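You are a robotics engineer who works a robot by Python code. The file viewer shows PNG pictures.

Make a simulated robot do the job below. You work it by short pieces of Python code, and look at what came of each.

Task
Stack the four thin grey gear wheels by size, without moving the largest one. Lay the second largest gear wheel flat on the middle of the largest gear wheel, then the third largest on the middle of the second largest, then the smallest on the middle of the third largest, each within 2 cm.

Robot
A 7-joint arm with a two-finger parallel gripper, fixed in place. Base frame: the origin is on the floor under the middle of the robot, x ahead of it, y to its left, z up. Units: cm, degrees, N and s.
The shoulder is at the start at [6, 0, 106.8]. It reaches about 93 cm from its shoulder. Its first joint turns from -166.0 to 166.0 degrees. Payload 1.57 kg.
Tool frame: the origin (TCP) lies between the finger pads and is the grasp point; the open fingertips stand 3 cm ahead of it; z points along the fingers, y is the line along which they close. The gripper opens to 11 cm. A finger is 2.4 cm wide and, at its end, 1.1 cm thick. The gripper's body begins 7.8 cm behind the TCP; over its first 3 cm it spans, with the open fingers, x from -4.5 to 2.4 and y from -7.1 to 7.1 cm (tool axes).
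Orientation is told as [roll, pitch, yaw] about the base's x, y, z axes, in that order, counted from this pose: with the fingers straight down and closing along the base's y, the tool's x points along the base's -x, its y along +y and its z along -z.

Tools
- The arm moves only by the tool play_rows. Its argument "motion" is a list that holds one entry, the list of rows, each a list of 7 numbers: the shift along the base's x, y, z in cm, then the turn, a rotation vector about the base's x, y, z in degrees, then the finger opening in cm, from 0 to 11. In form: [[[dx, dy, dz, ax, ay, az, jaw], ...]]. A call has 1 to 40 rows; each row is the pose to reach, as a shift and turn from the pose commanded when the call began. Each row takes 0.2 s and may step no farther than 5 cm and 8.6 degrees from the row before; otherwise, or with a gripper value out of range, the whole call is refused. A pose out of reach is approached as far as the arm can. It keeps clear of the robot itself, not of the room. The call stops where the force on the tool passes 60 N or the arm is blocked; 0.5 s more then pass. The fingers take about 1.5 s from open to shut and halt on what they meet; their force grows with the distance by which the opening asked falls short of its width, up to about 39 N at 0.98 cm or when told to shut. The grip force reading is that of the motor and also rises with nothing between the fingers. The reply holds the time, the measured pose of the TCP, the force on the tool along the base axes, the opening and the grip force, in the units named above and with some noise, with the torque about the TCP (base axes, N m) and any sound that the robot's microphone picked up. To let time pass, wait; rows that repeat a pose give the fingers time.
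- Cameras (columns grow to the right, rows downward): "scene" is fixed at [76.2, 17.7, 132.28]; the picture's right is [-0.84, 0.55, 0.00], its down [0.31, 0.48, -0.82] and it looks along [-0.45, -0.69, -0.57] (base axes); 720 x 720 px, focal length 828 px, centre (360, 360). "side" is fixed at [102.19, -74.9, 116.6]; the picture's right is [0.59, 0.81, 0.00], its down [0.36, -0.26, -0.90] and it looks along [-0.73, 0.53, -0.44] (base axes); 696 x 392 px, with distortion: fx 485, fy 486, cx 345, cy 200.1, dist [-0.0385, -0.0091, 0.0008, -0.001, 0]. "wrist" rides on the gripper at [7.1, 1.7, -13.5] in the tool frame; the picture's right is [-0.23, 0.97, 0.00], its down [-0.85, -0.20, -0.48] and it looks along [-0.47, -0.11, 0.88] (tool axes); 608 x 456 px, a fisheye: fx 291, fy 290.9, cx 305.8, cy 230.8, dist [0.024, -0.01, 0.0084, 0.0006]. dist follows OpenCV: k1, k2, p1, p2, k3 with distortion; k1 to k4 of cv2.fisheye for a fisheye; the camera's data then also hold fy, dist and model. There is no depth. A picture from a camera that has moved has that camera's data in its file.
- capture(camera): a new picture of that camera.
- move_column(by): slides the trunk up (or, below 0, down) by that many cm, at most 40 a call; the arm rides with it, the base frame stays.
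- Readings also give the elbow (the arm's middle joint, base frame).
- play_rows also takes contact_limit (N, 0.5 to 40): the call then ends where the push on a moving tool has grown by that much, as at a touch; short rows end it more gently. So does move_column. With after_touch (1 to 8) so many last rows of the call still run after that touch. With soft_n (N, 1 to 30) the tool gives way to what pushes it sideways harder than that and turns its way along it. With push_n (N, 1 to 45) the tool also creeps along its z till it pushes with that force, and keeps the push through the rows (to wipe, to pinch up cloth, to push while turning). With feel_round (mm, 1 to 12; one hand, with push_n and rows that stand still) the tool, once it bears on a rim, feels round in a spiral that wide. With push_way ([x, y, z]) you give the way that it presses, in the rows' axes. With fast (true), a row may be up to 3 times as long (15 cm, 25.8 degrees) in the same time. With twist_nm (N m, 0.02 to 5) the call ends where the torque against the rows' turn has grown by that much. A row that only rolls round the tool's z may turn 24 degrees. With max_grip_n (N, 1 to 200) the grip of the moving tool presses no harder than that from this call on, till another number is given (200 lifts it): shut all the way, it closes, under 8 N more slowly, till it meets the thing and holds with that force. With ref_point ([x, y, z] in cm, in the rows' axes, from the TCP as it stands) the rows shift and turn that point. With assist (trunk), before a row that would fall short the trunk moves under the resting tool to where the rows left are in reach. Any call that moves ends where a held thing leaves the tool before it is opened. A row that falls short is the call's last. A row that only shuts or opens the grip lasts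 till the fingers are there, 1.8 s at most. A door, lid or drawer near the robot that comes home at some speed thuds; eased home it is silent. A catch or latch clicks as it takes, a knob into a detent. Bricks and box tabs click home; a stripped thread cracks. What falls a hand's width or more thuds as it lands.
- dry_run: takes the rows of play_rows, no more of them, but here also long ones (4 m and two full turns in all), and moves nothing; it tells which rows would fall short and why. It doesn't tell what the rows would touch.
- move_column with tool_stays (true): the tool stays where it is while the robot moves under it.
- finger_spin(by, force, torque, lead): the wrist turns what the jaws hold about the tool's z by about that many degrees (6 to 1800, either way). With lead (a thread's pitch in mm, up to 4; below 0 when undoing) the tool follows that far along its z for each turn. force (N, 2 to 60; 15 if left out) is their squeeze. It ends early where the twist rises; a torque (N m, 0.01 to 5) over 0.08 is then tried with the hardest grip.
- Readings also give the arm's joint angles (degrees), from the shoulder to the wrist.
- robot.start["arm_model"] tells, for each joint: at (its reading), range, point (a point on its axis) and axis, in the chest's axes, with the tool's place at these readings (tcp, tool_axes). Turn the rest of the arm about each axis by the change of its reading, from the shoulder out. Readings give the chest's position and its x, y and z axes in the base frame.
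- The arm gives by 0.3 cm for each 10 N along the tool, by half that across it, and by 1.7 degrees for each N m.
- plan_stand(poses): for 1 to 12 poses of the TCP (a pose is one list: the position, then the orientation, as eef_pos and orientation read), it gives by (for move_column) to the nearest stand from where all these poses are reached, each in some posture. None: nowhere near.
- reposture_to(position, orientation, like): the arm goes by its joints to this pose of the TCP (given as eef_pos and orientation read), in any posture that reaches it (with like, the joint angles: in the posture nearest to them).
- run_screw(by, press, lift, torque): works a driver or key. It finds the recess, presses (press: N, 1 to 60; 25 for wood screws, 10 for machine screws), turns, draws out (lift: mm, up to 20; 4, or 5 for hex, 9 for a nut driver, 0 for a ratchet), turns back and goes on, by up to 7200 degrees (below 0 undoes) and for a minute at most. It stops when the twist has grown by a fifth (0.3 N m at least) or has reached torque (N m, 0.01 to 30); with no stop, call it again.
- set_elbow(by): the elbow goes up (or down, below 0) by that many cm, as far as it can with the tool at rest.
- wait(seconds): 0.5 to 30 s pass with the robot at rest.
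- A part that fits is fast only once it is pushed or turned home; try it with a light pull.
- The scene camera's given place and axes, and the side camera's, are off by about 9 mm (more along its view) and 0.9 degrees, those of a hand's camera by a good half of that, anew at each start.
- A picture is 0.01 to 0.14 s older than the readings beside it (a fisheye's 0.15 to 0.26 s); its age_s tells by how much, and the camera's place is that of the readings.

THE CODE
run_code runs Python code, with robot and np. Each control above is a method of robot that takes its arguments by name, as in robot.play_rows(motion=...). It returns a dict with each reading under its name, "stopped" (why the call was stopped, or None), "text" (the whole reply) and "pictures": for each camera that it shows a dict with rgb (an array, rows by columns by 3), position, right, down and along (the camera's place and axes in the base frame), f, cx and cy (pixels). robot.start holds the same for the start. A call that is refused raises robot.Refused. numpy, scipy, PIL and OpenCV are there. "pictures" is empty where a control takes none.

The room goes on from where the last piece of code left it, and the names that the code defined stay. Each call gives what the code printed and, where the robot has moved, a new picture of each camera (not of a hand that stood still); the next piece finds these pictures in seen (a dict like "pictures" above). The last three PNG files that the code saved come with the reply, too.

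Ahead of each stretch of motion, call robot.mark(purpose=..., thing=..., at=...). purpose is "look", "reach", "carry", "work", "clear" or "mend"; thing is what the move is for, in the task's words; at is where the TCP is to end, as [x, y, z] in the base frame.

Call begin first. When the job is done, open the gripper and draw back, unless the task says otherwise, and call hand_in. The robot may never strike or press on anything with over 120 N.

Request:
begin()

```text
The code runs in /workdir/runs/start0.
clock: 0.0
eef_pos: [25.97, -36.67, 103.74]
orientation: [0.0, 0.0, 0.0]
force: [0.7, -0.1, 0.3]
wrist_torque: [-0.01, -0.01, -0.02]
width: 11.0
gripper_force: 0.1
joint angles: [61.4, -6.3, 20.1, 95.2, 0.0, 71.0, -61.4]
elbow: [8.76, -4.96, 136.67]
trunk travel left (down, up): [-47.5, 11.5]
chest position: [-0.01, 0.0, 106.8]
chest axes: [[1.0, -0.0002, 0.0], [0.0002, 1.0, 0.0], [0.0, 0.0, 1.0]]
at 0 s; pictures: scene, wrist, side
```

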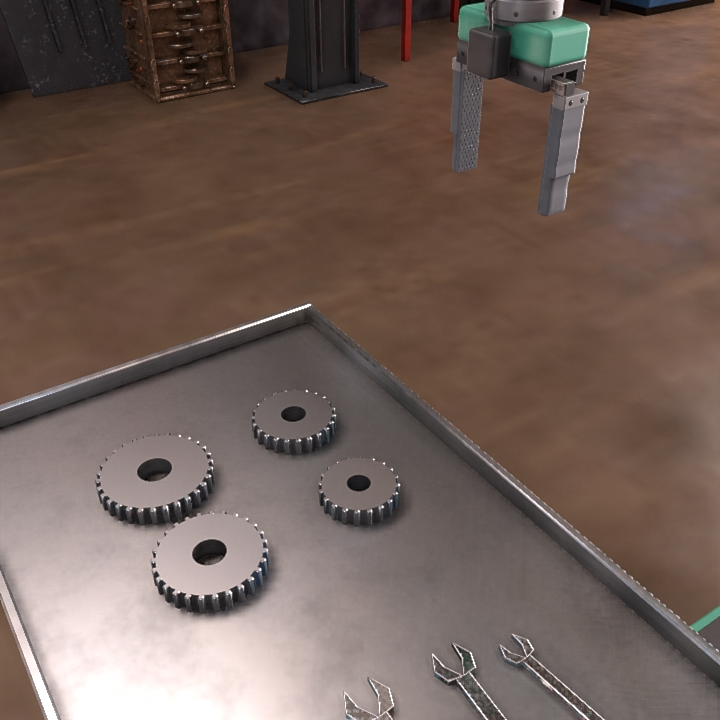

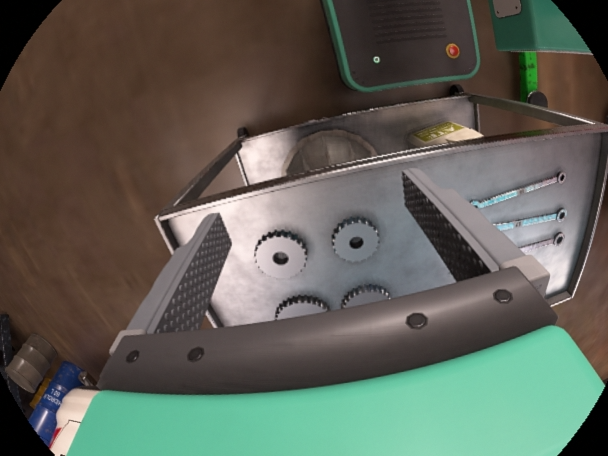

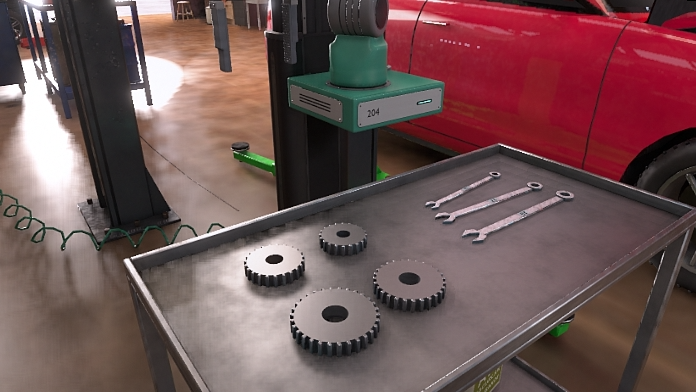

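```python
from PIL import Image
import cv2, json
S=robot.start
print(S.keys())
for k,v in S['pictures'].items():
    print(k,{a:(b if a!='rgb' else b.shape) for a,b in v.items()})
print(S['arm_model'])
P=S['pictures']
def up(img,box,s,name):
    im=Image.fromarray(img).crop(box); im=im.resize((im.width*s,im.height*s),Image.BICUBIC); im.save(name)
up(P['scene']['rgb'],(80,370,420,630),4,'a.png')
up(P['side']['rgb'],(230,210,460,370),6,'b.png')
up(P['wrist']['rgb'],(230,200,410,330),7,'c.png')
```

```text
dict_keys(['stopped', 'text', 'clock', 'eef_pos', 'orientation', 'force', 'wrist_torque', 'width', 'gripper_force', 'joint angles', 'elbow', 'trunk travel left (down, up)', 'chest position', 'chest axes', 'pictures', 'arm_model'])
scene {'position': array([ 76.2 ,  17.7 , 132.28]), 'right': array([-0.838 ,  0.5457,  0.    ]), 'down': array([ 0.311 ,  0.4776, -0.8217]), 'along': array([-0.4484, -0.6886, -0.5699]), 'f': 828.2, 'cx': 360.0, 'cy': 360.0, 'age_s': 0.092, 'rgb': (720, 720, 3)}
wrist {'position': array([ 18.77, -34.9 , 117.43]), 'right': array([ 2.273e-01,  9.739e-01, -4.000e-04]), 'down': array([ 0.8552, -0.1994,  0.4783]), 'along': array([ 0.4658, -0.109 , -0.8782]), 'f': 291.0, 'cx': 305.8, 'cy': 230.8, 'fy': 290.9, 'dist': array([ 0.024 , -0.01  ,  0.0084,  0.0006]), 'model': 'fisheye', 'age_s': 0.175, 'rgb': (456, 608, 3)}
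side {'position': array([102.19, -74.9 , 116.6 ]), 'right': array([0.5858, 0.8104, 0.    ]), 'down': array([ 0.3571, -0.2581, -0.8977]), 'along': array([-0.7275,  0.5259, -0.4406]), 'f': 485.0, 'cx': 345.0, 'cy': 200.1, 'fy': 486.0, 'dist': array([-0.0385, -0.0091,  0.0008, -0.001 ,  0.    ]), 'model': 'radial', 'age_s': 0.078, 'rgb': (392, 696, 3)}
{'at': [61.42, -6.34, 20.09, 95.22, 0.0, 71.02, -61.41], 'range': [[-164.0, 164.0], [-84.0, 118.0], [-26.0, 95.0], [2.0, 147.0], [-84.0, 84.0], [-115.0, 115.0], [-172.0, 172.0]], 'point': [[6.0, 0.0, -16.4], [6.0, 0.0, 0.01], [5.18, 1.52, 15.55], [8.68, -4.91, 29.86], [22.5, -30.3, 23.84], [26.0, -36.71, 21.33], [26.0, -36.71, 14.33]], 'axis': [[0.0, 0.0, -1.0], [0.8782, 0.4783, 0.0], [0.8782, 0.4783, 0.0], [0.8782, 0.4783, 0.0], [-0.1556, 0.2856, -0.9456], [0.8782, 0.4784, 0.0], [0.0, 0.0, -1.0]], 'slides': [False, False, False, False, False, False, False], 'tcp': [26.0, -36.71, -2.97], 'tool_axes': [[-1.0, 0.0002, 0.0], [0.0002, 1.0, 0.0], [0.0, 0.0, -1.0]]}
at 0 s; pictures: a.png, b.png, c.png
```

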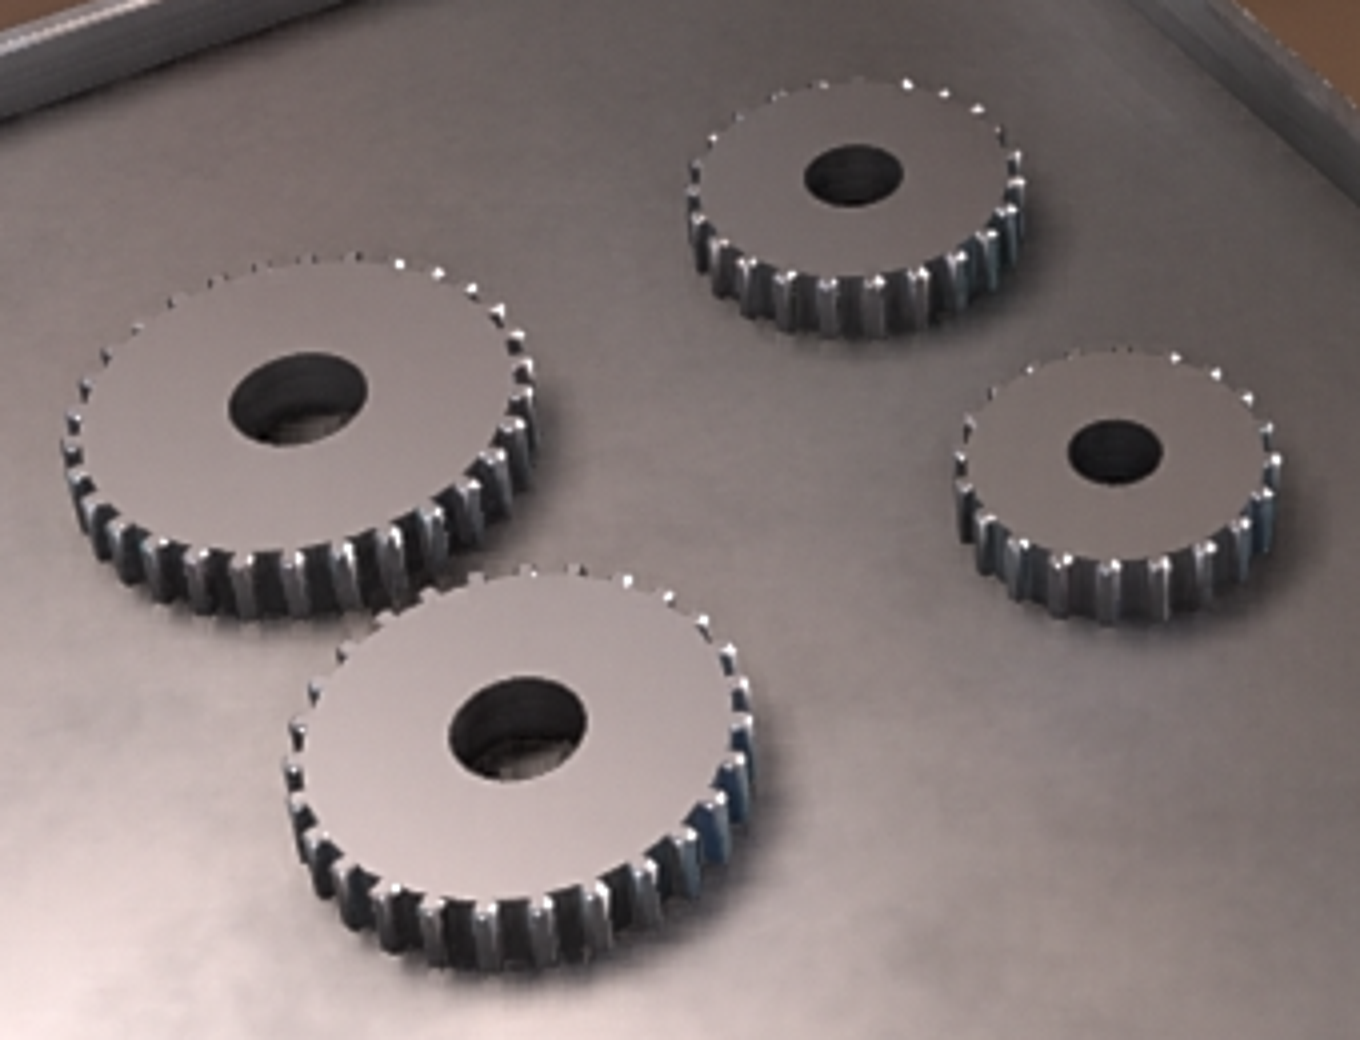

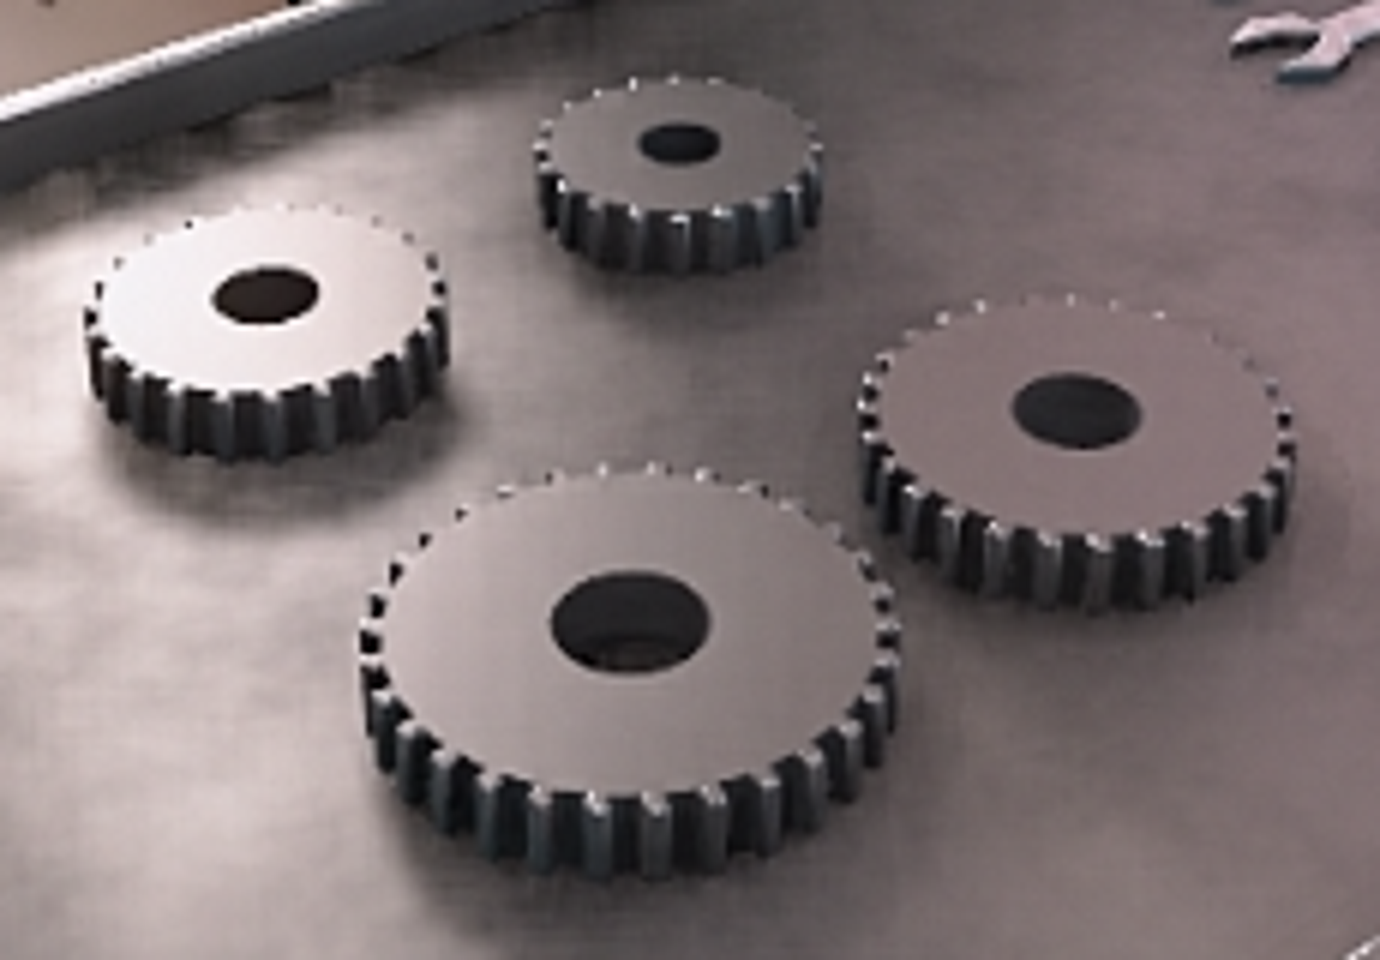

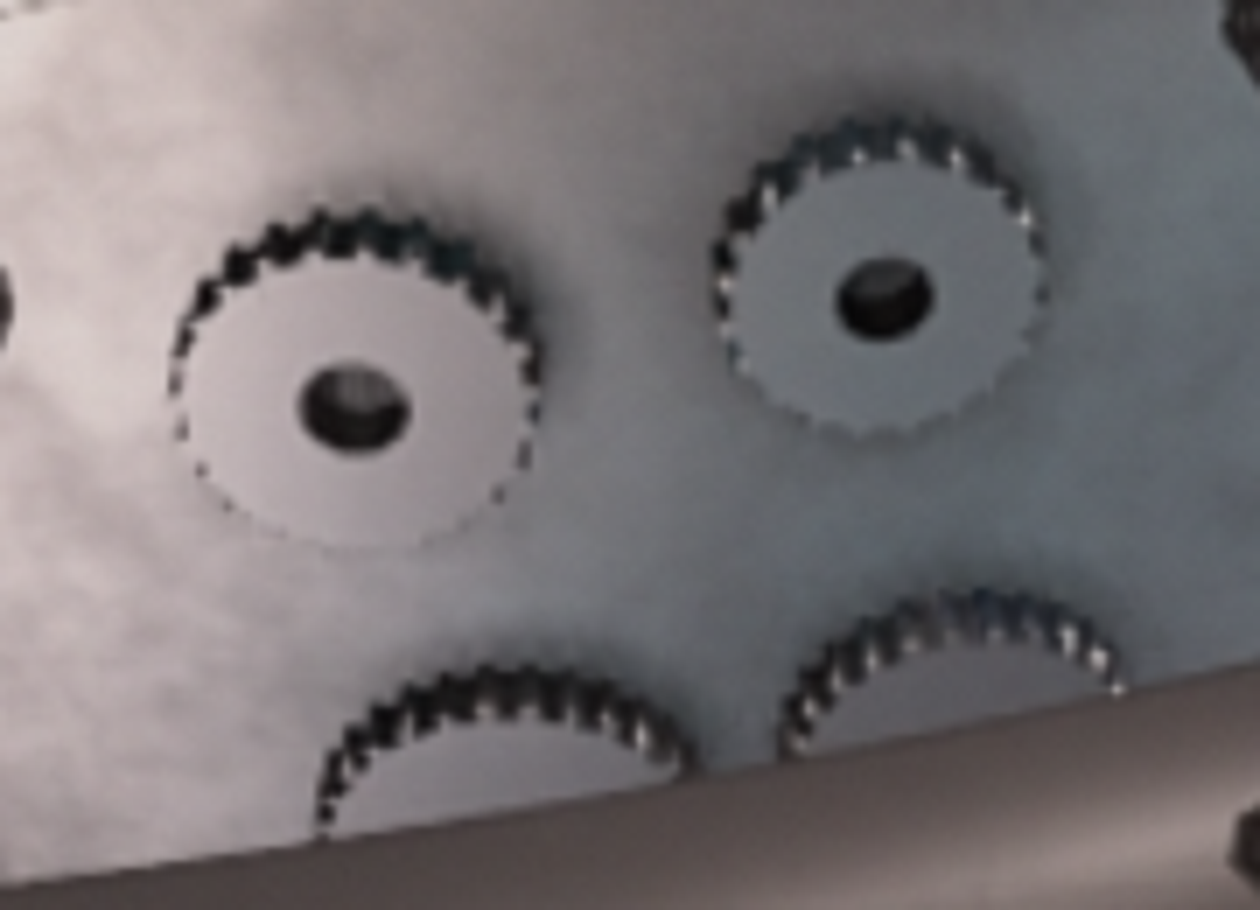

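```python
def ray(c,u,v):
    fx=c['f']; fy=c.get('fy',fx)
    K=np.array([[fx,0,c['cx']],[0,fy,c['cy']],[0,0,1.]])
    p=np.array([[[u,v]]],float)
    m=c.get('model')
    if m=='fisheye': q=cv2.fisheye.undistortPoints(p,K,np.array(c['dist'],float))[0,0]
    elif m=='radial': q=cv2.undistortPoints(p,K,np.array(c['dist'],float))[0,0]
    else: q=np.array([(u-c['cx'])/fx,(v-c['cy'])/fy])
    d=q[0]*np.array(c['right'])+q[1]*np.array(c['down'])+np.array(c['along'])
    return np.array(c['position'],float),d/np.linalg.norm(d)
def proj(c,X):
    X=np.atleast_2d(np.array(X,float))-np.array(c['position'])
    Q=np.stack([X@np.array(c['right']),X@np.array(c['down']),X@np.array(c['along'])],1)
    fx=c['f']; fy=c.get('fy',fx)
    K=np.array([[fx,0,c['cx']],[0,fy,c['cy']],[0,0,1.]])
    m=c.get('model')
    if m=='fisheye':
        r=np.hypot(Q[:,0],Q[:,1]); th=np.arctan2(r,Q[:,2]); k=c['dist']
        td=th*(1+k[0]*th**2+k[1]*th**4+k[2]*th**6+k[3]*th**8)
        return np.stack([fx*td*Q[:,0]/r+c['cx'],fy*td*Q[:,1]/r+c['cy']],1)
    d=np.array(c['dist'],float) if m=='radial' else np.zeros(5)
    return cv2.projectPoints(Q,np.zeros(3),np.zeros(3),K,d)[0][:,0]
def tri(rs):
    A=np.zeros((3,3));b=np.zeros(3)
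    for o,d in rs:
        M=np.eye(3)-np.outer(d,d);A+=M;b+=M@o
    X=np.linalg.solve(A,b)
    return X,[float(np.linalg.norm(np.cross(X-o,d))) for o,d in rs]
def onz(c,u,v,z):
    o,d=ray(c,u,v); return o+d*(z-o[2])/d[2]
sc=lambda x,y:(80+x/4,370+y/4); sd=lambda x,y:(230+x/6,210+y/6); wr=lambda x,y:(230+x/7,200+y/7)
obs={'A':dict(scene=sc(298,399),side=sd(630,622)),
 'B':dict(scene=sc(518,729),side=sd(1077,411)),
 'C':dict(scene=sc(854,176),side=sd(266,296),wrist=wr(355,408)),
 'D':dict(scene=sc(1115,452),side=sd(680,143),wrist=wr(885,299))}
np.set_printoptions(precision=2,suppress=True)
for k,o in obs.items():
    print(k,tri([ray(P[c],*o[c]) for c in ('scene','side')]))
    if 'wrist' in o:
        print('  all',tri([ray(P[c],*o[c]) for c in o]))
        print('  sc-w',tri([ray(P[c],*o[c]) for c in ('scene','wrist')]))
        print('  sd-w',tri([ray(P[c],*o[c]) for c in ('side','wrist')]))
```

```text
A (array([ 59.73, -46.16,  74.98]), [0.3755746771455755, 0.375574677145587])
B (array([ 59.75, -32.87,  75.12]), [0.39688574249728503, 0.3968857424972994])
C (array([ 43.41, -46.37,  74.98]), [0.3512969670828752, 0.3512969670828844])
  all (array([ 44.29, -45.92,  75.72]), [0.7691292620817681, 0.8407435401364655, 0.8928320765601843])
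  sc-w (array([ 44.2 , -44.99,  76.88]), [0.2985743063550258, 0.2985743063550174])
  sd-w (array([ 45.  , -46.19,  75.53]), [0.6716218551173655, 0.6716218551173626])
D (array([ 43.46, -33.08,  75.11]), [0.36268606303208734, 0.36268606303206313])
  all (array([ 44.18, -32.74,  75.81]), [0.6391440572555755, 0.8321681470910849, 0.8185663893330799])
  sc-w (array([ 44.16, -32.16,  76.81]), [0.26637490895541327, 0.26637490895539556])
  sd-w (array([ 44.72, -32.89,  75.6 ]), [0.7011115366078008, 0.7011115366077842])
at 0 s; pictures: none, as the robot has not moved
```

```python
ed={'A':dict(scene=[sc(62,450),sc(537,370)],side=[sd(360,640),sd(901,640)]),
'B':dict(scene=[sc(284,775),sc(752,715)],side=[sd(858,415),sd(1296,440)]),
'C':dict(scene=[sc(686,195),sc(1025,182)],side=[sd(84,318),sd(449,305)]),
'D':dict(scene=[sc(953,460),sc(1282,462)],side=[sd(533,150),sd(825,150)])}
for k in ed:
    for c in ed[k]:
        a,b=[onz(P[c],*p,75.5) for p in ed[k][c]]
        print(k,c,np.linalg.norm(a-b),(a+b)/2)
up(P['scene']['rgb'],(430,0,610,230),5,'a.png')
up(P['side']['rgb'],(190,0,330,90),8,'b.png')
up(P['wrist']['rgb'],(100,120,560,360),3,'c.png')
```

```text
A scene 11.72548681741508 [ 59.57 -45.5   75.5 ]
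A side 11.666266837826418 [ 61.26 -46.89  75.5 ]
B scene 10.379371542809007 [ 59.64 -32.38  75.5 ]
B side 10.441450029193785 [ 61.15 -33.82  75.5 ]
C scene 9.253506533005124 [ 43.56 -45.66  75.5 ]
C side 9.251265345815435 [ 45.36 -47.11  75.5 ]
D scene 8.123782321102428 [ 43.42 -32.75  75.5 ]
D side 8.166394246879547 [ 44.9  -33.86  75.5 ]
at 0 s; pictures: a.png, b.png, c.png
```

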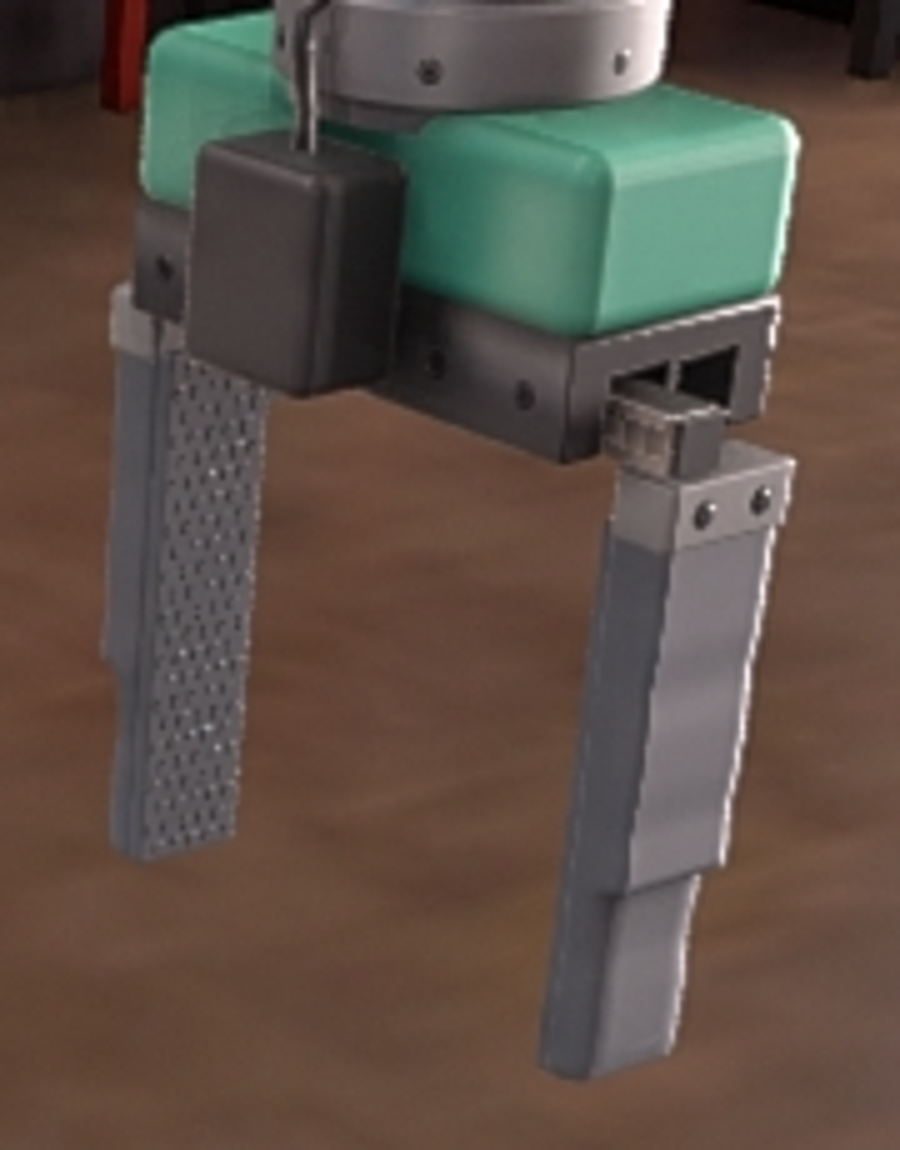

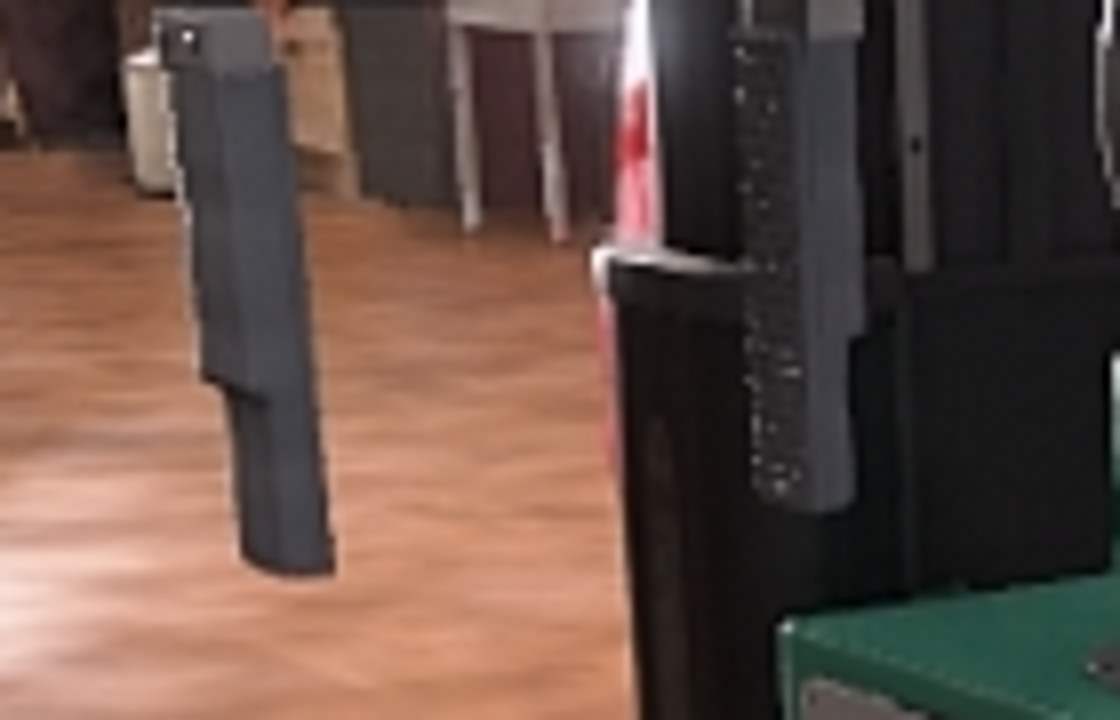

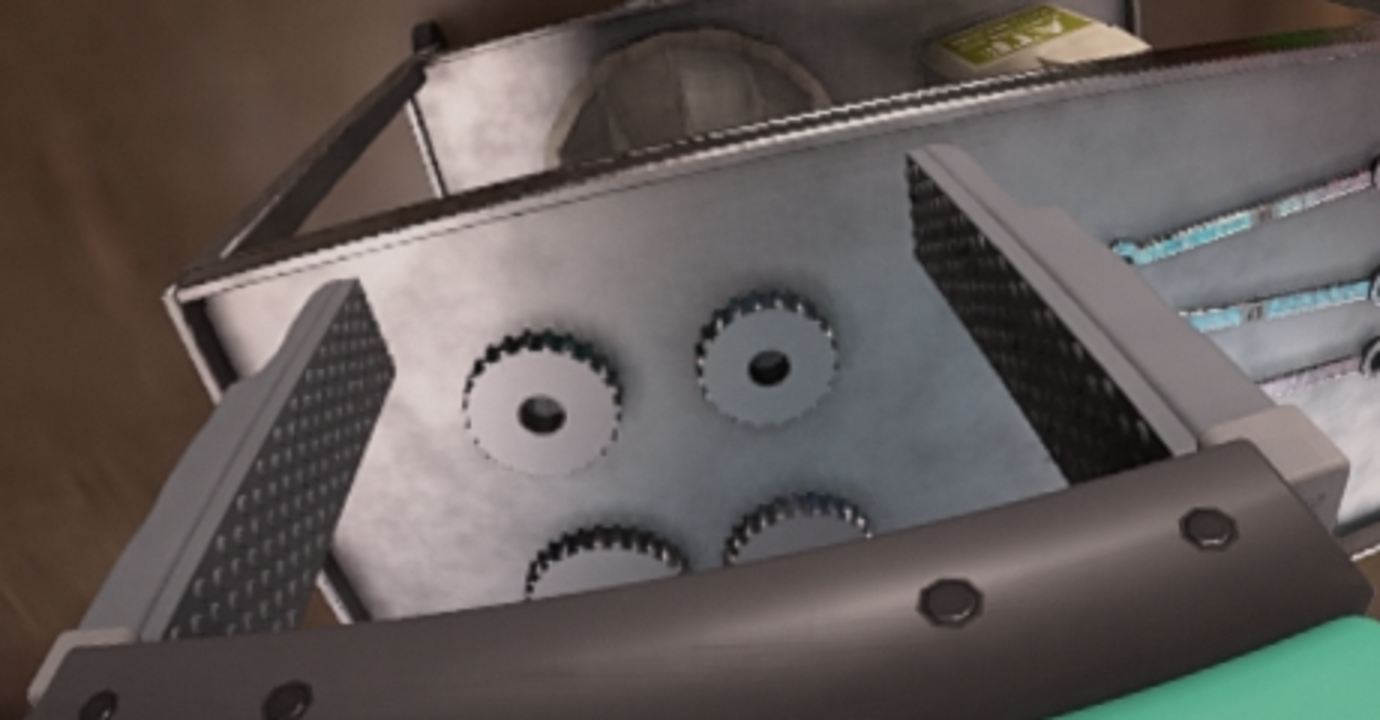

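```python
from scipy.spatial.transform import Rotation as Rot
R0=np.diag([-1.,1,-1])
def Rtool(o): return Rot.from_euler('xyz',o,degrees=True).as_matrix()@R0
def tool2base(r,p): return np.array(r['eef_pos'])+np.atleast_2d(p)@Rtool(r['orientation']).T
tips=np.array([[1.2,-5.5,3],[-1.2,-5.5,3],[1.2,5.5,3],[-1.2,5.5,3],[1.2,6.6,3],[-1.2,6.6,3],[1.2,-6.6,3],[-1.2,-6.6,3]])
from PIL import ImageDraw
def show(c,box,s,name,pts=None,col=(255,0,0),img=None):
    im=Image.fromarray(c['rgb'] if img is None else img).crop(box); im=im.resize((im.width*s,im.height*s),Image.BICUBIC)
    if pts is not None:
        d=ImageDraw.Draw(im)
        for u,v in pts:
            x=(u-box[0])*s;y=(v-box[1])*s
            d.ellipse([x-2,y-2,x+2,y+2],fill=col)
    im.save(name); return im
for c in P: print(c,proj(P[c],tool2base(S,tips)))
def avg(cam,n=6):
    ps=[robot.capture(camera=cam)['pictures'][cam] for i in range(n)]
    c=dict(ps[-1]); c['rgb']=np.mean([p['rgb'].astype(float) for p in ps],0).round().astype(np.uint8)
    return c
P0={c:avg(c,4) for c in P}
for c in P: print(P0[c]['position'])
show(P0['scene'],(440,130,590,230),9,'a.png',proj(P['scene'],tool2base(S,tips)))
show(P0['side'],(200,30,320,90),11,'b.png',proj(P['side'],tool2base(S,tips)))
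show(P0['wrist'],(180,150,450,270),5,'c.png',proj(P['wrist'],tool2base(S,tips)))
```

```text
scene [[464.98 172.01]
 [445.85 177.13]
 [542.19 211.2 ]
 [522.22 217.43]
 [550.78 215.56]
 [530.74 221.92]
 [458.03 168.49]
 [438.99 173.51]]
wrist [[217.5  209.13]
 [229.86 240.36]
 [387.99 171.76]
 [392.07 206.82]
 [404.94 168.56]
 [408.14 203.56]
 [202.69 212.82]
 [215.51 243.39]]
side [[232.11  68.9 ]
 [238.19  71.21]
 [289.47  61.63]
 [296.34  63.64]
 [294.79  60.96]
 [301.73  62.95]
 [225.93  69.7 ]
 [231.91  72.03]]
[ 76.2   17.7  132.28]
[ 18.77 -34.9  117.43]
[102.19 -74.9  116.6 ]
at 0 s; pictures: a.png, b.png, c.png
```

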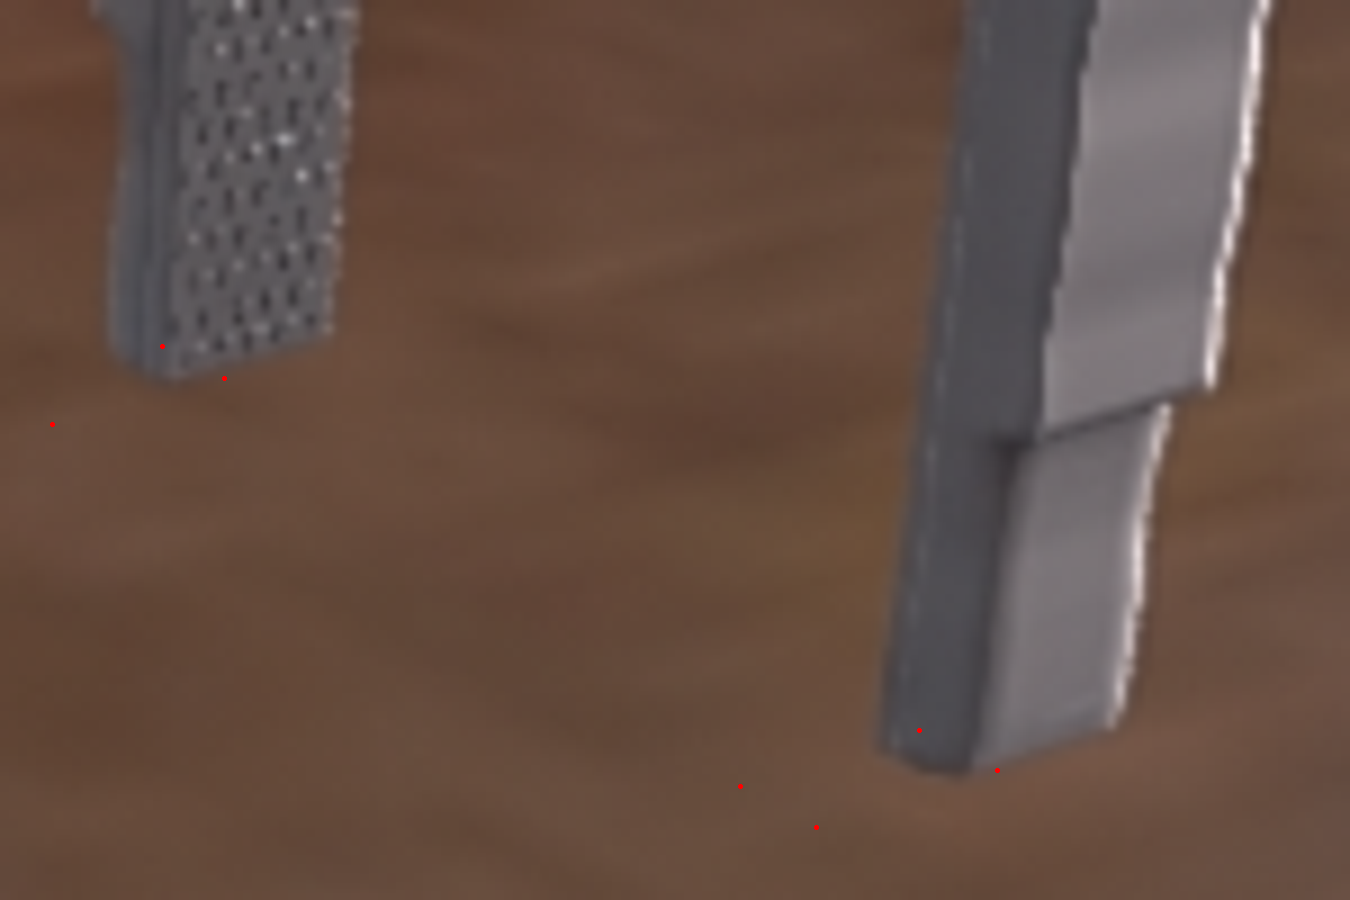

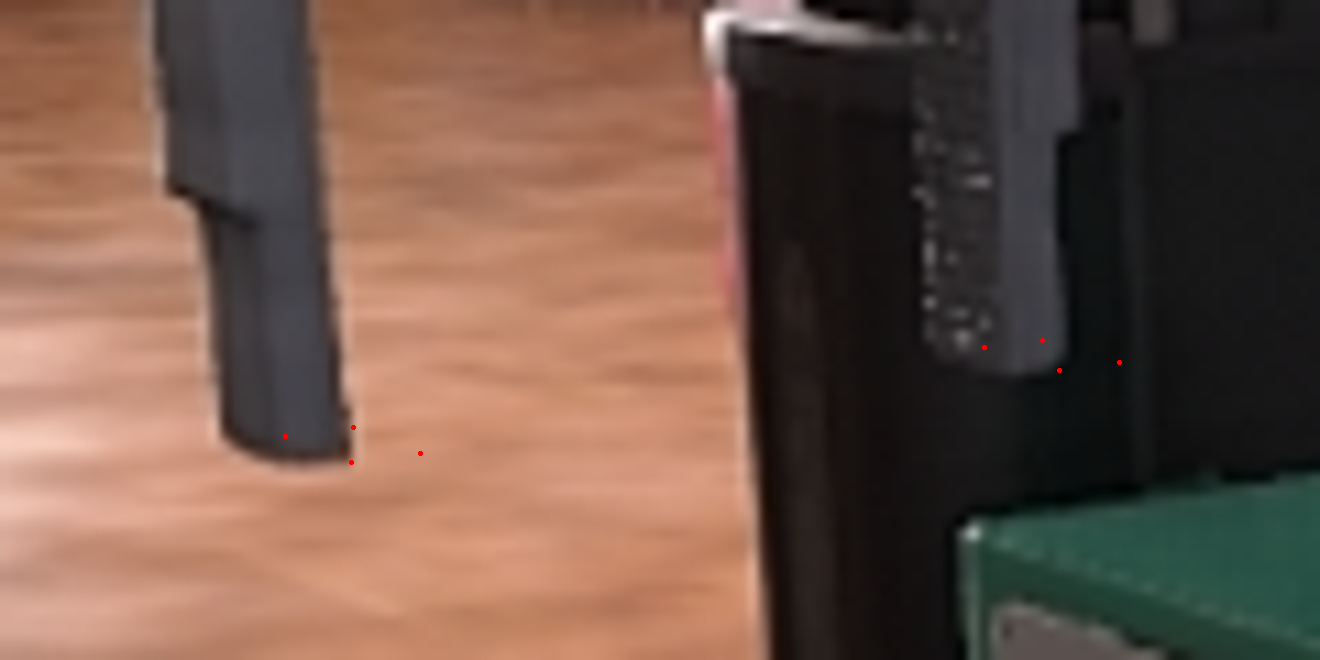

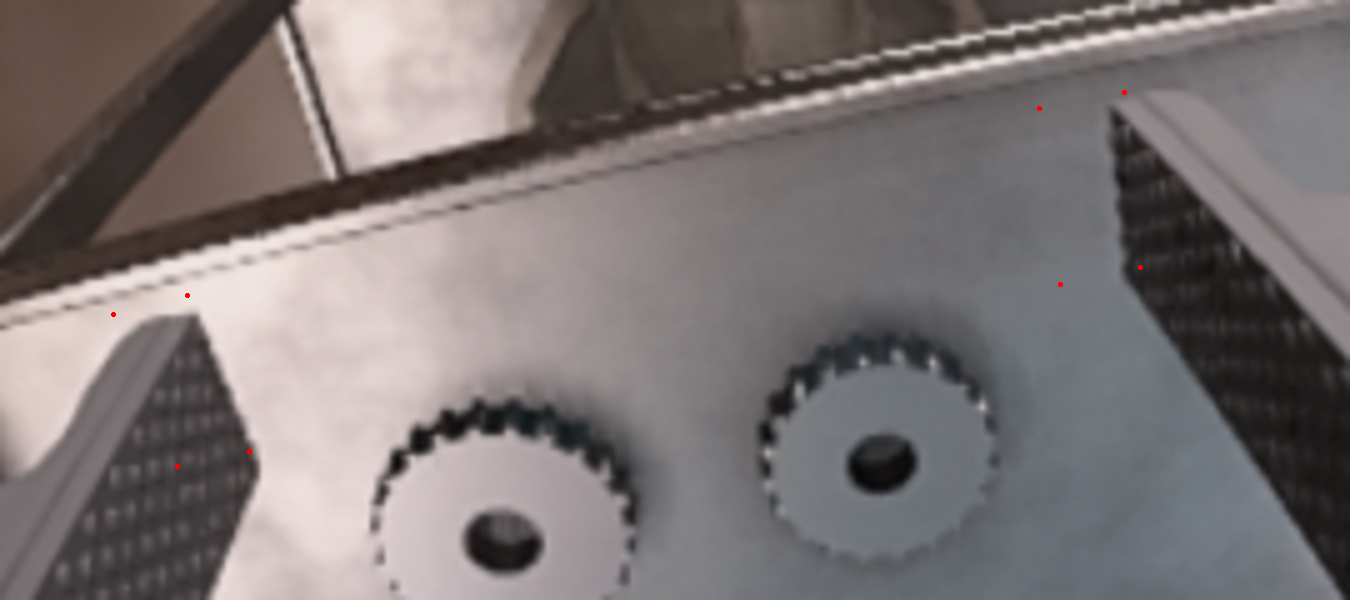

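```python
def montage(items,s,name,half=15):
    W=2*half*s
    n=len(items); cols=min(n,4); rows=(n+cols-1)//cols
    M=Image.new('RGB',(W*cols,W*rows))
    for i,(c,(u,v)) in enumerate(items):
        im=Image.fromarray(c['rgb']).crop((u-half,v-half,u+half,v+half)).resize((W,W),Image.BICUBIC)
        d=ImageDraw.Draw(im); d.text((3,3),f"{u},{v}",fill=(255,255,0))
        d.line([W/2-4,W/2,W/2+4,W/2],fill=(255,0,0));d.line([W/2,W/2-4,W/2,W/2+4],fill=(255,0,0))
        M.paste(im,((i%cols)*W,(i//cols)*W))
    M.save(name)
montage([(P0['scene'],(309,305)),(P0['side'],(125,259)),(P0['wrist'],(156,217)),(P0['side'],(499,144)),
 (P0['side'],(495,174)),(P0['side'],(535,185)),(P0['side'],(565,194)),(P0['wrist'],(596,128)),
 (P0['wrist'],(561,177)),(P0['wrist'],(561,214)),(P0['wrist'],(559,239)),(P0['wrist'],(572,298))],11,'a.png')
show(P0['scene'],(330,620,560,720),6,'b.png')
show(P0['side'],(410,160,590,250),7,'c.png')
```

```text
at 0 s; pictures: a.png, b.png, c.png
```

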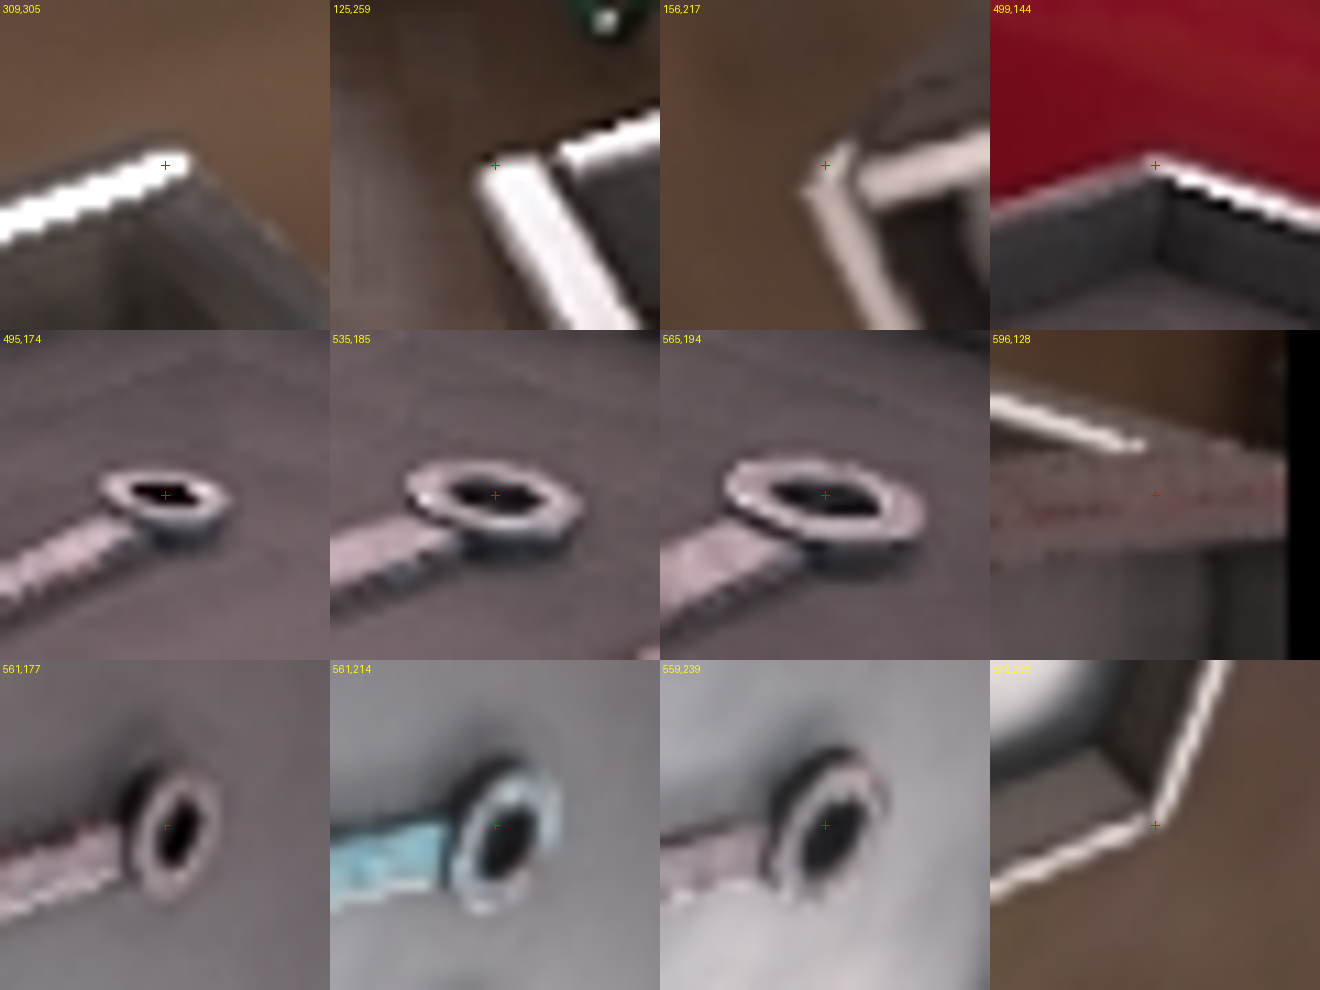

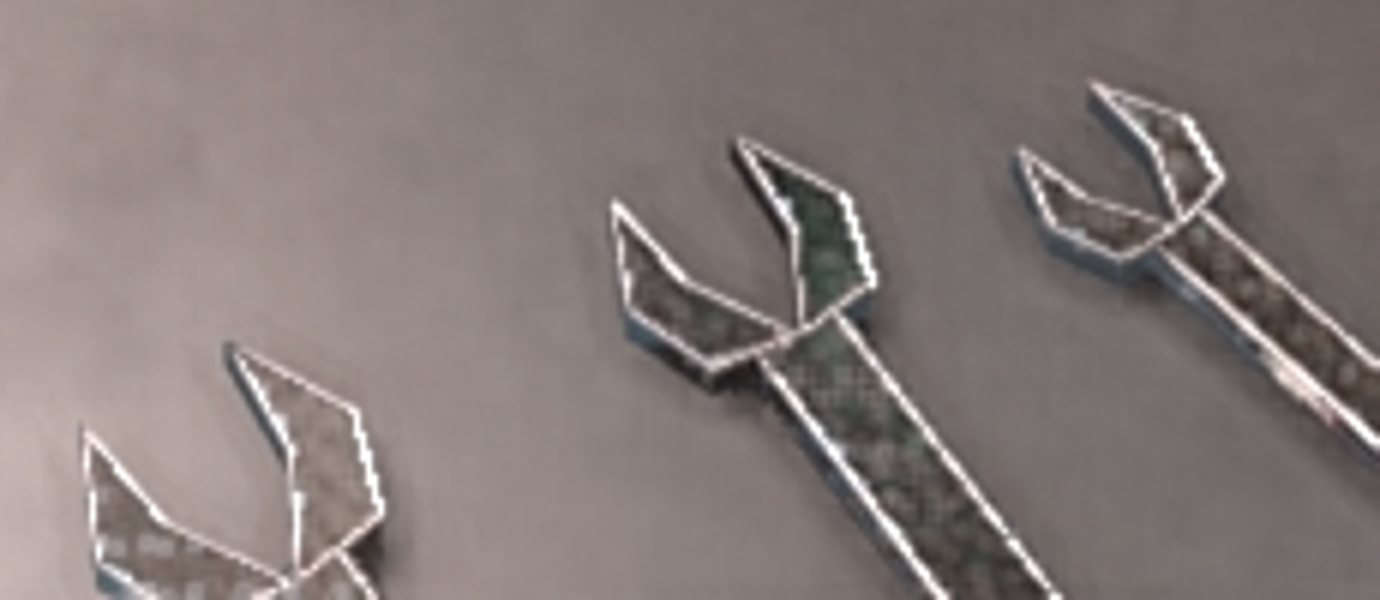

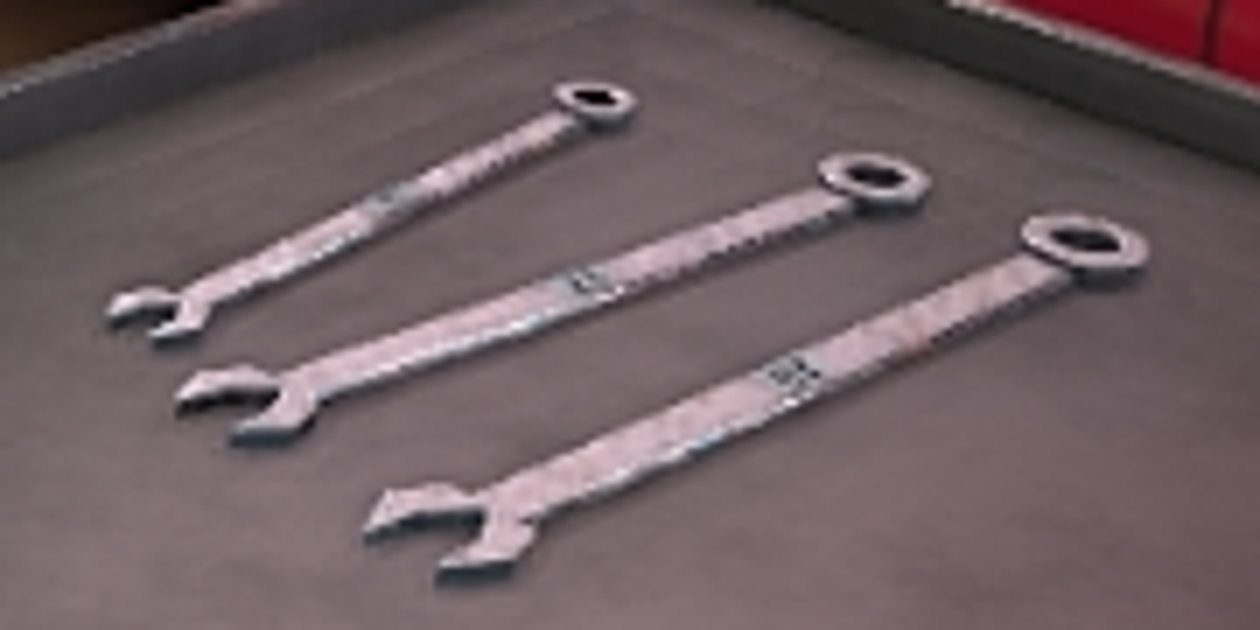

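```python
from scipy.optimize import least_squares
# views: name -> (camera dict, camname, readings)
views={'scene':(P0['scene'],'scene',S),'side':(P0['side'],'side',S),'w0':(P0['wrist'],'wrist',S)}
O=[] # (view, point, uv, sigma)
for k,o in obs.items():
    for c,uv in o.items(): O.append(('w0' if c=='wrist' else c,k,uv,0.35))
O+= [('scene','K',(309.5,303.5),1.2),('side','K',(124.5,258.5),1.2),('w0','K',(154.8,217.0),1.5),
('side','r1',(495.1,174),.4),('side','r2',(535,185.1),.4),('side','r3',(565,194.2),.4),
('w0','r1',(562.1,177.7),.5),('w0','r2',(562.1,215.4),.5),('w0','r3',(559.8,239.9),.5)]
s2=lambda x,y:(330+x/6,620+y/6); d2=lambda x,y:(410+x/7,160+y/7)
for n,a,b in [('t1',(1091,82),(106,312)),('t2',(1020,149),(150,333)),('t3',(739,139),(176,400)),('t4',(615,202),(231,432)),('t5',(229,345),(364,528)),('t6',(85,428),(438,567))]:
    O+=[('scene',n,s2(*a),.7),('side',n,d2(*b),.7)]
# finger features: (view, readings, (sx, sy, outer), uv, sigma)
s3=lambda x,y:(440+x/9,130+y/9); d3=lambda x,y:(200+x/11,30+y/11); w3=lambda x,y:(180+x/5,150+y/5)
F=[('scene',S,(-1,-1,0),s3(170,382),.7),('scene',S,(1,-1,0),s3(331,338),.7),('scene',S,(-1,1,0),s3(878,750),.7),
('side',S,(-1,-1,0),d3(353,460),.7),('side',S,(1,1,0),d3(930,352),1.2),('side',S,(-1,1,0),d3(998,375),1.0),
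('w0',S,(1,-1,0),w3(196,314),.5),('w0',S,(-1,-1,0),w3(261,470),.5),('w0',S,(1,1,0),w3(1109,106),.5),('w0',S,(-1,1,0),w3(1124,274),.5)]
def corr(c,d):
    B=np.stack([c['right'],c['down'],c['along']],1)
    U,_,Vt=np.linalg.svd(B);B=U@Vt
    B2=B@Rot.from_rotvec(np.radians(d[3:])).as_matrix()
    c2=dict(c);c2['position']=np.array(c['position'])+B@d[:3]
    c2['right'],c2['down'],c2['along']=B2.T
    return c2
sig={'scene':np.array([.55,.55,1.0,.55,.55,.55]),'side':np.array([.55,.55,1.0,.55,.55,.55]),'wrist':np.array([.35,.35,.7,.35,.35,.35])}
cams=['scene','side','wrist']
def solve(verbose=True,same=('A','B','C','D')):
    names=sorted({o[1] for o in O})
    X0=[tri([ray(views[v][0],*uv) for v,n2,uv,s in O if n2==n])[0] for n in names]
    x0=np.r_[np.zeros(18),[1.15,0,3.0],np.ravel(X0)]
    def unpack(x): return {c:x[6*i:6*i+6] for i,c in enumerate(cams)},x[18:21],dict(zip(names,x[21:].reshape(-1,3)))
    def res(x):
        d,g,X=unpack(x)
        C={v:corr(c,d[n]) for v,(c,n,r) in views.items()}
        r=[]
        for v,n,uv,s in O: r+=list((proj(C[v],X[n])[0]-uv)/s)
        for v,rd,(sx,sy,ou),uv,s in F:
            p=tool2base(rd,[sx*g[0],sy*(rd['width']/2+g[1]+1.1*ou),g[2]])
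            r+=list((proj(C[v],p)[0]-uv)/s)
        for c in cams: r+=list(d[c]/sig[c])
        r+=list((g-[1.17,0,3.0])/[.08,.1,.1])
        zs=np.array([X[k][2] for k in same]); r+=list((zs-zs.mean())/.05)
        zs=np.array([X[k][2] for k in ('r1','r2','r3')]); r+=list((zs-zs.mean())/.2)
        return np.array(r)
    sol=least_squares(res,x0)
    d,g,X=unpack(sol.x)
    cov=np.linalg.inv(sol.jac.T@sol.jac); sd_=np.sqrt(np.diag(cov)); _,_,SX=unpack(sd_)
    if verbose:
        print('cost',2*sol.cost,len(sol.fun)-len(x0)); print(d,g)
        for n in names: print(n,X[n],SX[n])
        rr=sol.fun
        for i,o in enumerate(O+F):
            e=rr[2*i:2*i+2]
            if np.abs(e).max()>1.8: print('  res',o[0],o[1] if isinstance(o[1],str) else o[2],e)
    return d,g,X
dc,g,X=solve()
C0={c:corr(P0[c],dc[c]) for c in cams}
for k in ed:
    for c in ed[k]:
        a,b=[onz(C0[c],*p,X[k][2]) for p in ed[k][c]]
        print(k,c,np.linalg.norm(a-b),(a+b)/2)
```

```text
cost 26.689407263205734 47
{'scene': array([-0.98,  0.03, -0.  , -0.21, -0.22,  0.19]), 'side': array([0.32, 0.16, 0.8 , 0.32, 0.25, 0.17]), 'wrist': array([-0.42, -0.23,  0.99, -0.32, -0.22,  0.66])} [1.12 0.07 2.96]
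A [ 60.92 -45.95  75.81] [0.27 0.17 0.23]
B [ 60.87 -32.92  75.83] [0.27 0.16 0.23]
C [ 44.92 -46.06  75.81] [0.18 0.13 0.22]
D [ 44.89 -33.06  75.84] [0.17 0.11 0.22]
K [ 31.99 -64.74  76.18] [0.2  0.27 0.28]
r1 [41.79 10.74 74.77] [0.21 0.4  0.3 ]
r2 [50.67 12.65 74.78] [0.26 0.42 0.31]
r3 [57.06 13.58 74.83] [0.29 0.43 0.31]
t1 [ 43.29 -12.29  74.52] [0.2  0.22 0.28]
t2 [ 44.76 -12.05  74.41] [0.21 0.22 0.28]
t3 [ 47.86 -14.27  74.4 ] [0.21 0.21 0.27]
t4 [ 49.89 -14.39  74.41] [0.22 0.21 0.27]
t5 [ 55.42 -15.44  74.41] [0.25 0.22 0.27]
t6 [ 57.67 -15.42  74.43] [0.27 0.22 0.27]
A scene 11.635804052724133 [ 60.97 -45.5   75.81]
A side 11.516416412596676 [ 61.39 -46.3   75.81]
B scene 10.296658686258752 [ 61.02 -32.47  75.83]
B side 10.308667958563726 [ 61.34 -33.39  75.83]
C scene 9.165249479914804 [ 45.14 -45.57  75.81]
C side 9.149747657823198 [ 45.59 -46.39  75.81]
D scene 8.04056074809001 [ 45.   -32.77  75.84]
D side 8.077226700759416 [ 45.2  -33.28  75.84]
at 0 s; pictures: none, as the robot has not moved
```

```python
def Rlean(yaw,lean): return Rot.from_euler('z',yaw,degrees=True)*Rot.from_euler('y',-lean,degrees=True)
cur_p=np.array([26.0,-36.7,103.8]); cur_R=Rot.identity()
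def row(p,R,j,p0=None,R_0=None):
    p0=cur_p if p0 is None else p0; R_0=cur_R if R_0 is None else R_0
    return list(np.array(p)-p0)+list(np.degrees((R*R_0.inv()).as_rotvec()))+[j]
for lean in (0,8,12,16,20):
    R=Rlean(-40,lean); zt=R.apply([0,0,-1])
    rows=[]
    for k,z in (('B',85),('B',75.2),('B',79),('A',79),('A',77.2),('A',86)):
        rows.append(row(np.r_[X[k][:2],z]-2.3*zt,R,11))
    r=robot.dry_run(motion=[rows]); print(lean,zt,r['text'])
# thickness from near-side tooth bottoms
for c,top,bot in (('side',sd(598,800),sd(598,876)),('side',sd(1098,541),sd(1098,606)),('side',sd(274,395),sd(274,460)),('side',sd(680,216),sd(680,274)),('scene',sc(486,910),sc(490,970)),('scene',sc(1110,566),sc(1107,625)),('scene',sc(827,283),sc(827,336)),('scene',sc(245,562),sc(252,617))):
    T=onz(C0[c],*top,75.82); o,d=ray(C0[c],*bot); t=((T-o)[:2]@d[:2])/(d[:2]@d[:2]); print(c,T,o+t*d)
```

```text
0 [ 0.  0. -1.] would fall short: row 4, 5, 6 (row 4: the arm is stretched; short by 4.3 cm and 0.0 degrees; no clear posture reaches the last pose from here; it does with the tool turned by [3.0, -30.0, 0.0] degrees about the base axes; with assist the robot looks for a place from which the rows are in reach)
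8 [ 0.11 -0.09 -0.99] every row is in reach
12 [ 0.16 -0.13 -0.98] every row is in reach
16 [ 0.21 -0.18 -0.96] every row is in reach
20 [ 0.26 -0.22 -0.94] every row is in reach
side [ 65.   -49.62  75.82] [ 64.99 -49.64  73.83]
side [ 64.81 -35.94  75.82] [ 64.89 -35.86  74.02]
side [ 48.93 -48.02  75.82] [ 48.88 -48.13  73.93]
side [ 48.02 -35.29  75.82] [ 48.01 -35.29  74.01]
scene [ 63.53 -28.69  75.82] [ 63.66 -28.73  73.91]
scene [ 47.07 -29.91  75.82] [ 47.14 -29.95  73.85]
scene [ 47.7  -42.55  75.82] [ 47.79 -42.59  74.  ]
scene [ 64.1  -41.24  75.82] [ 64.21 -41.26  74.02]
at 0 s; pictures: scene, wrist, side
```

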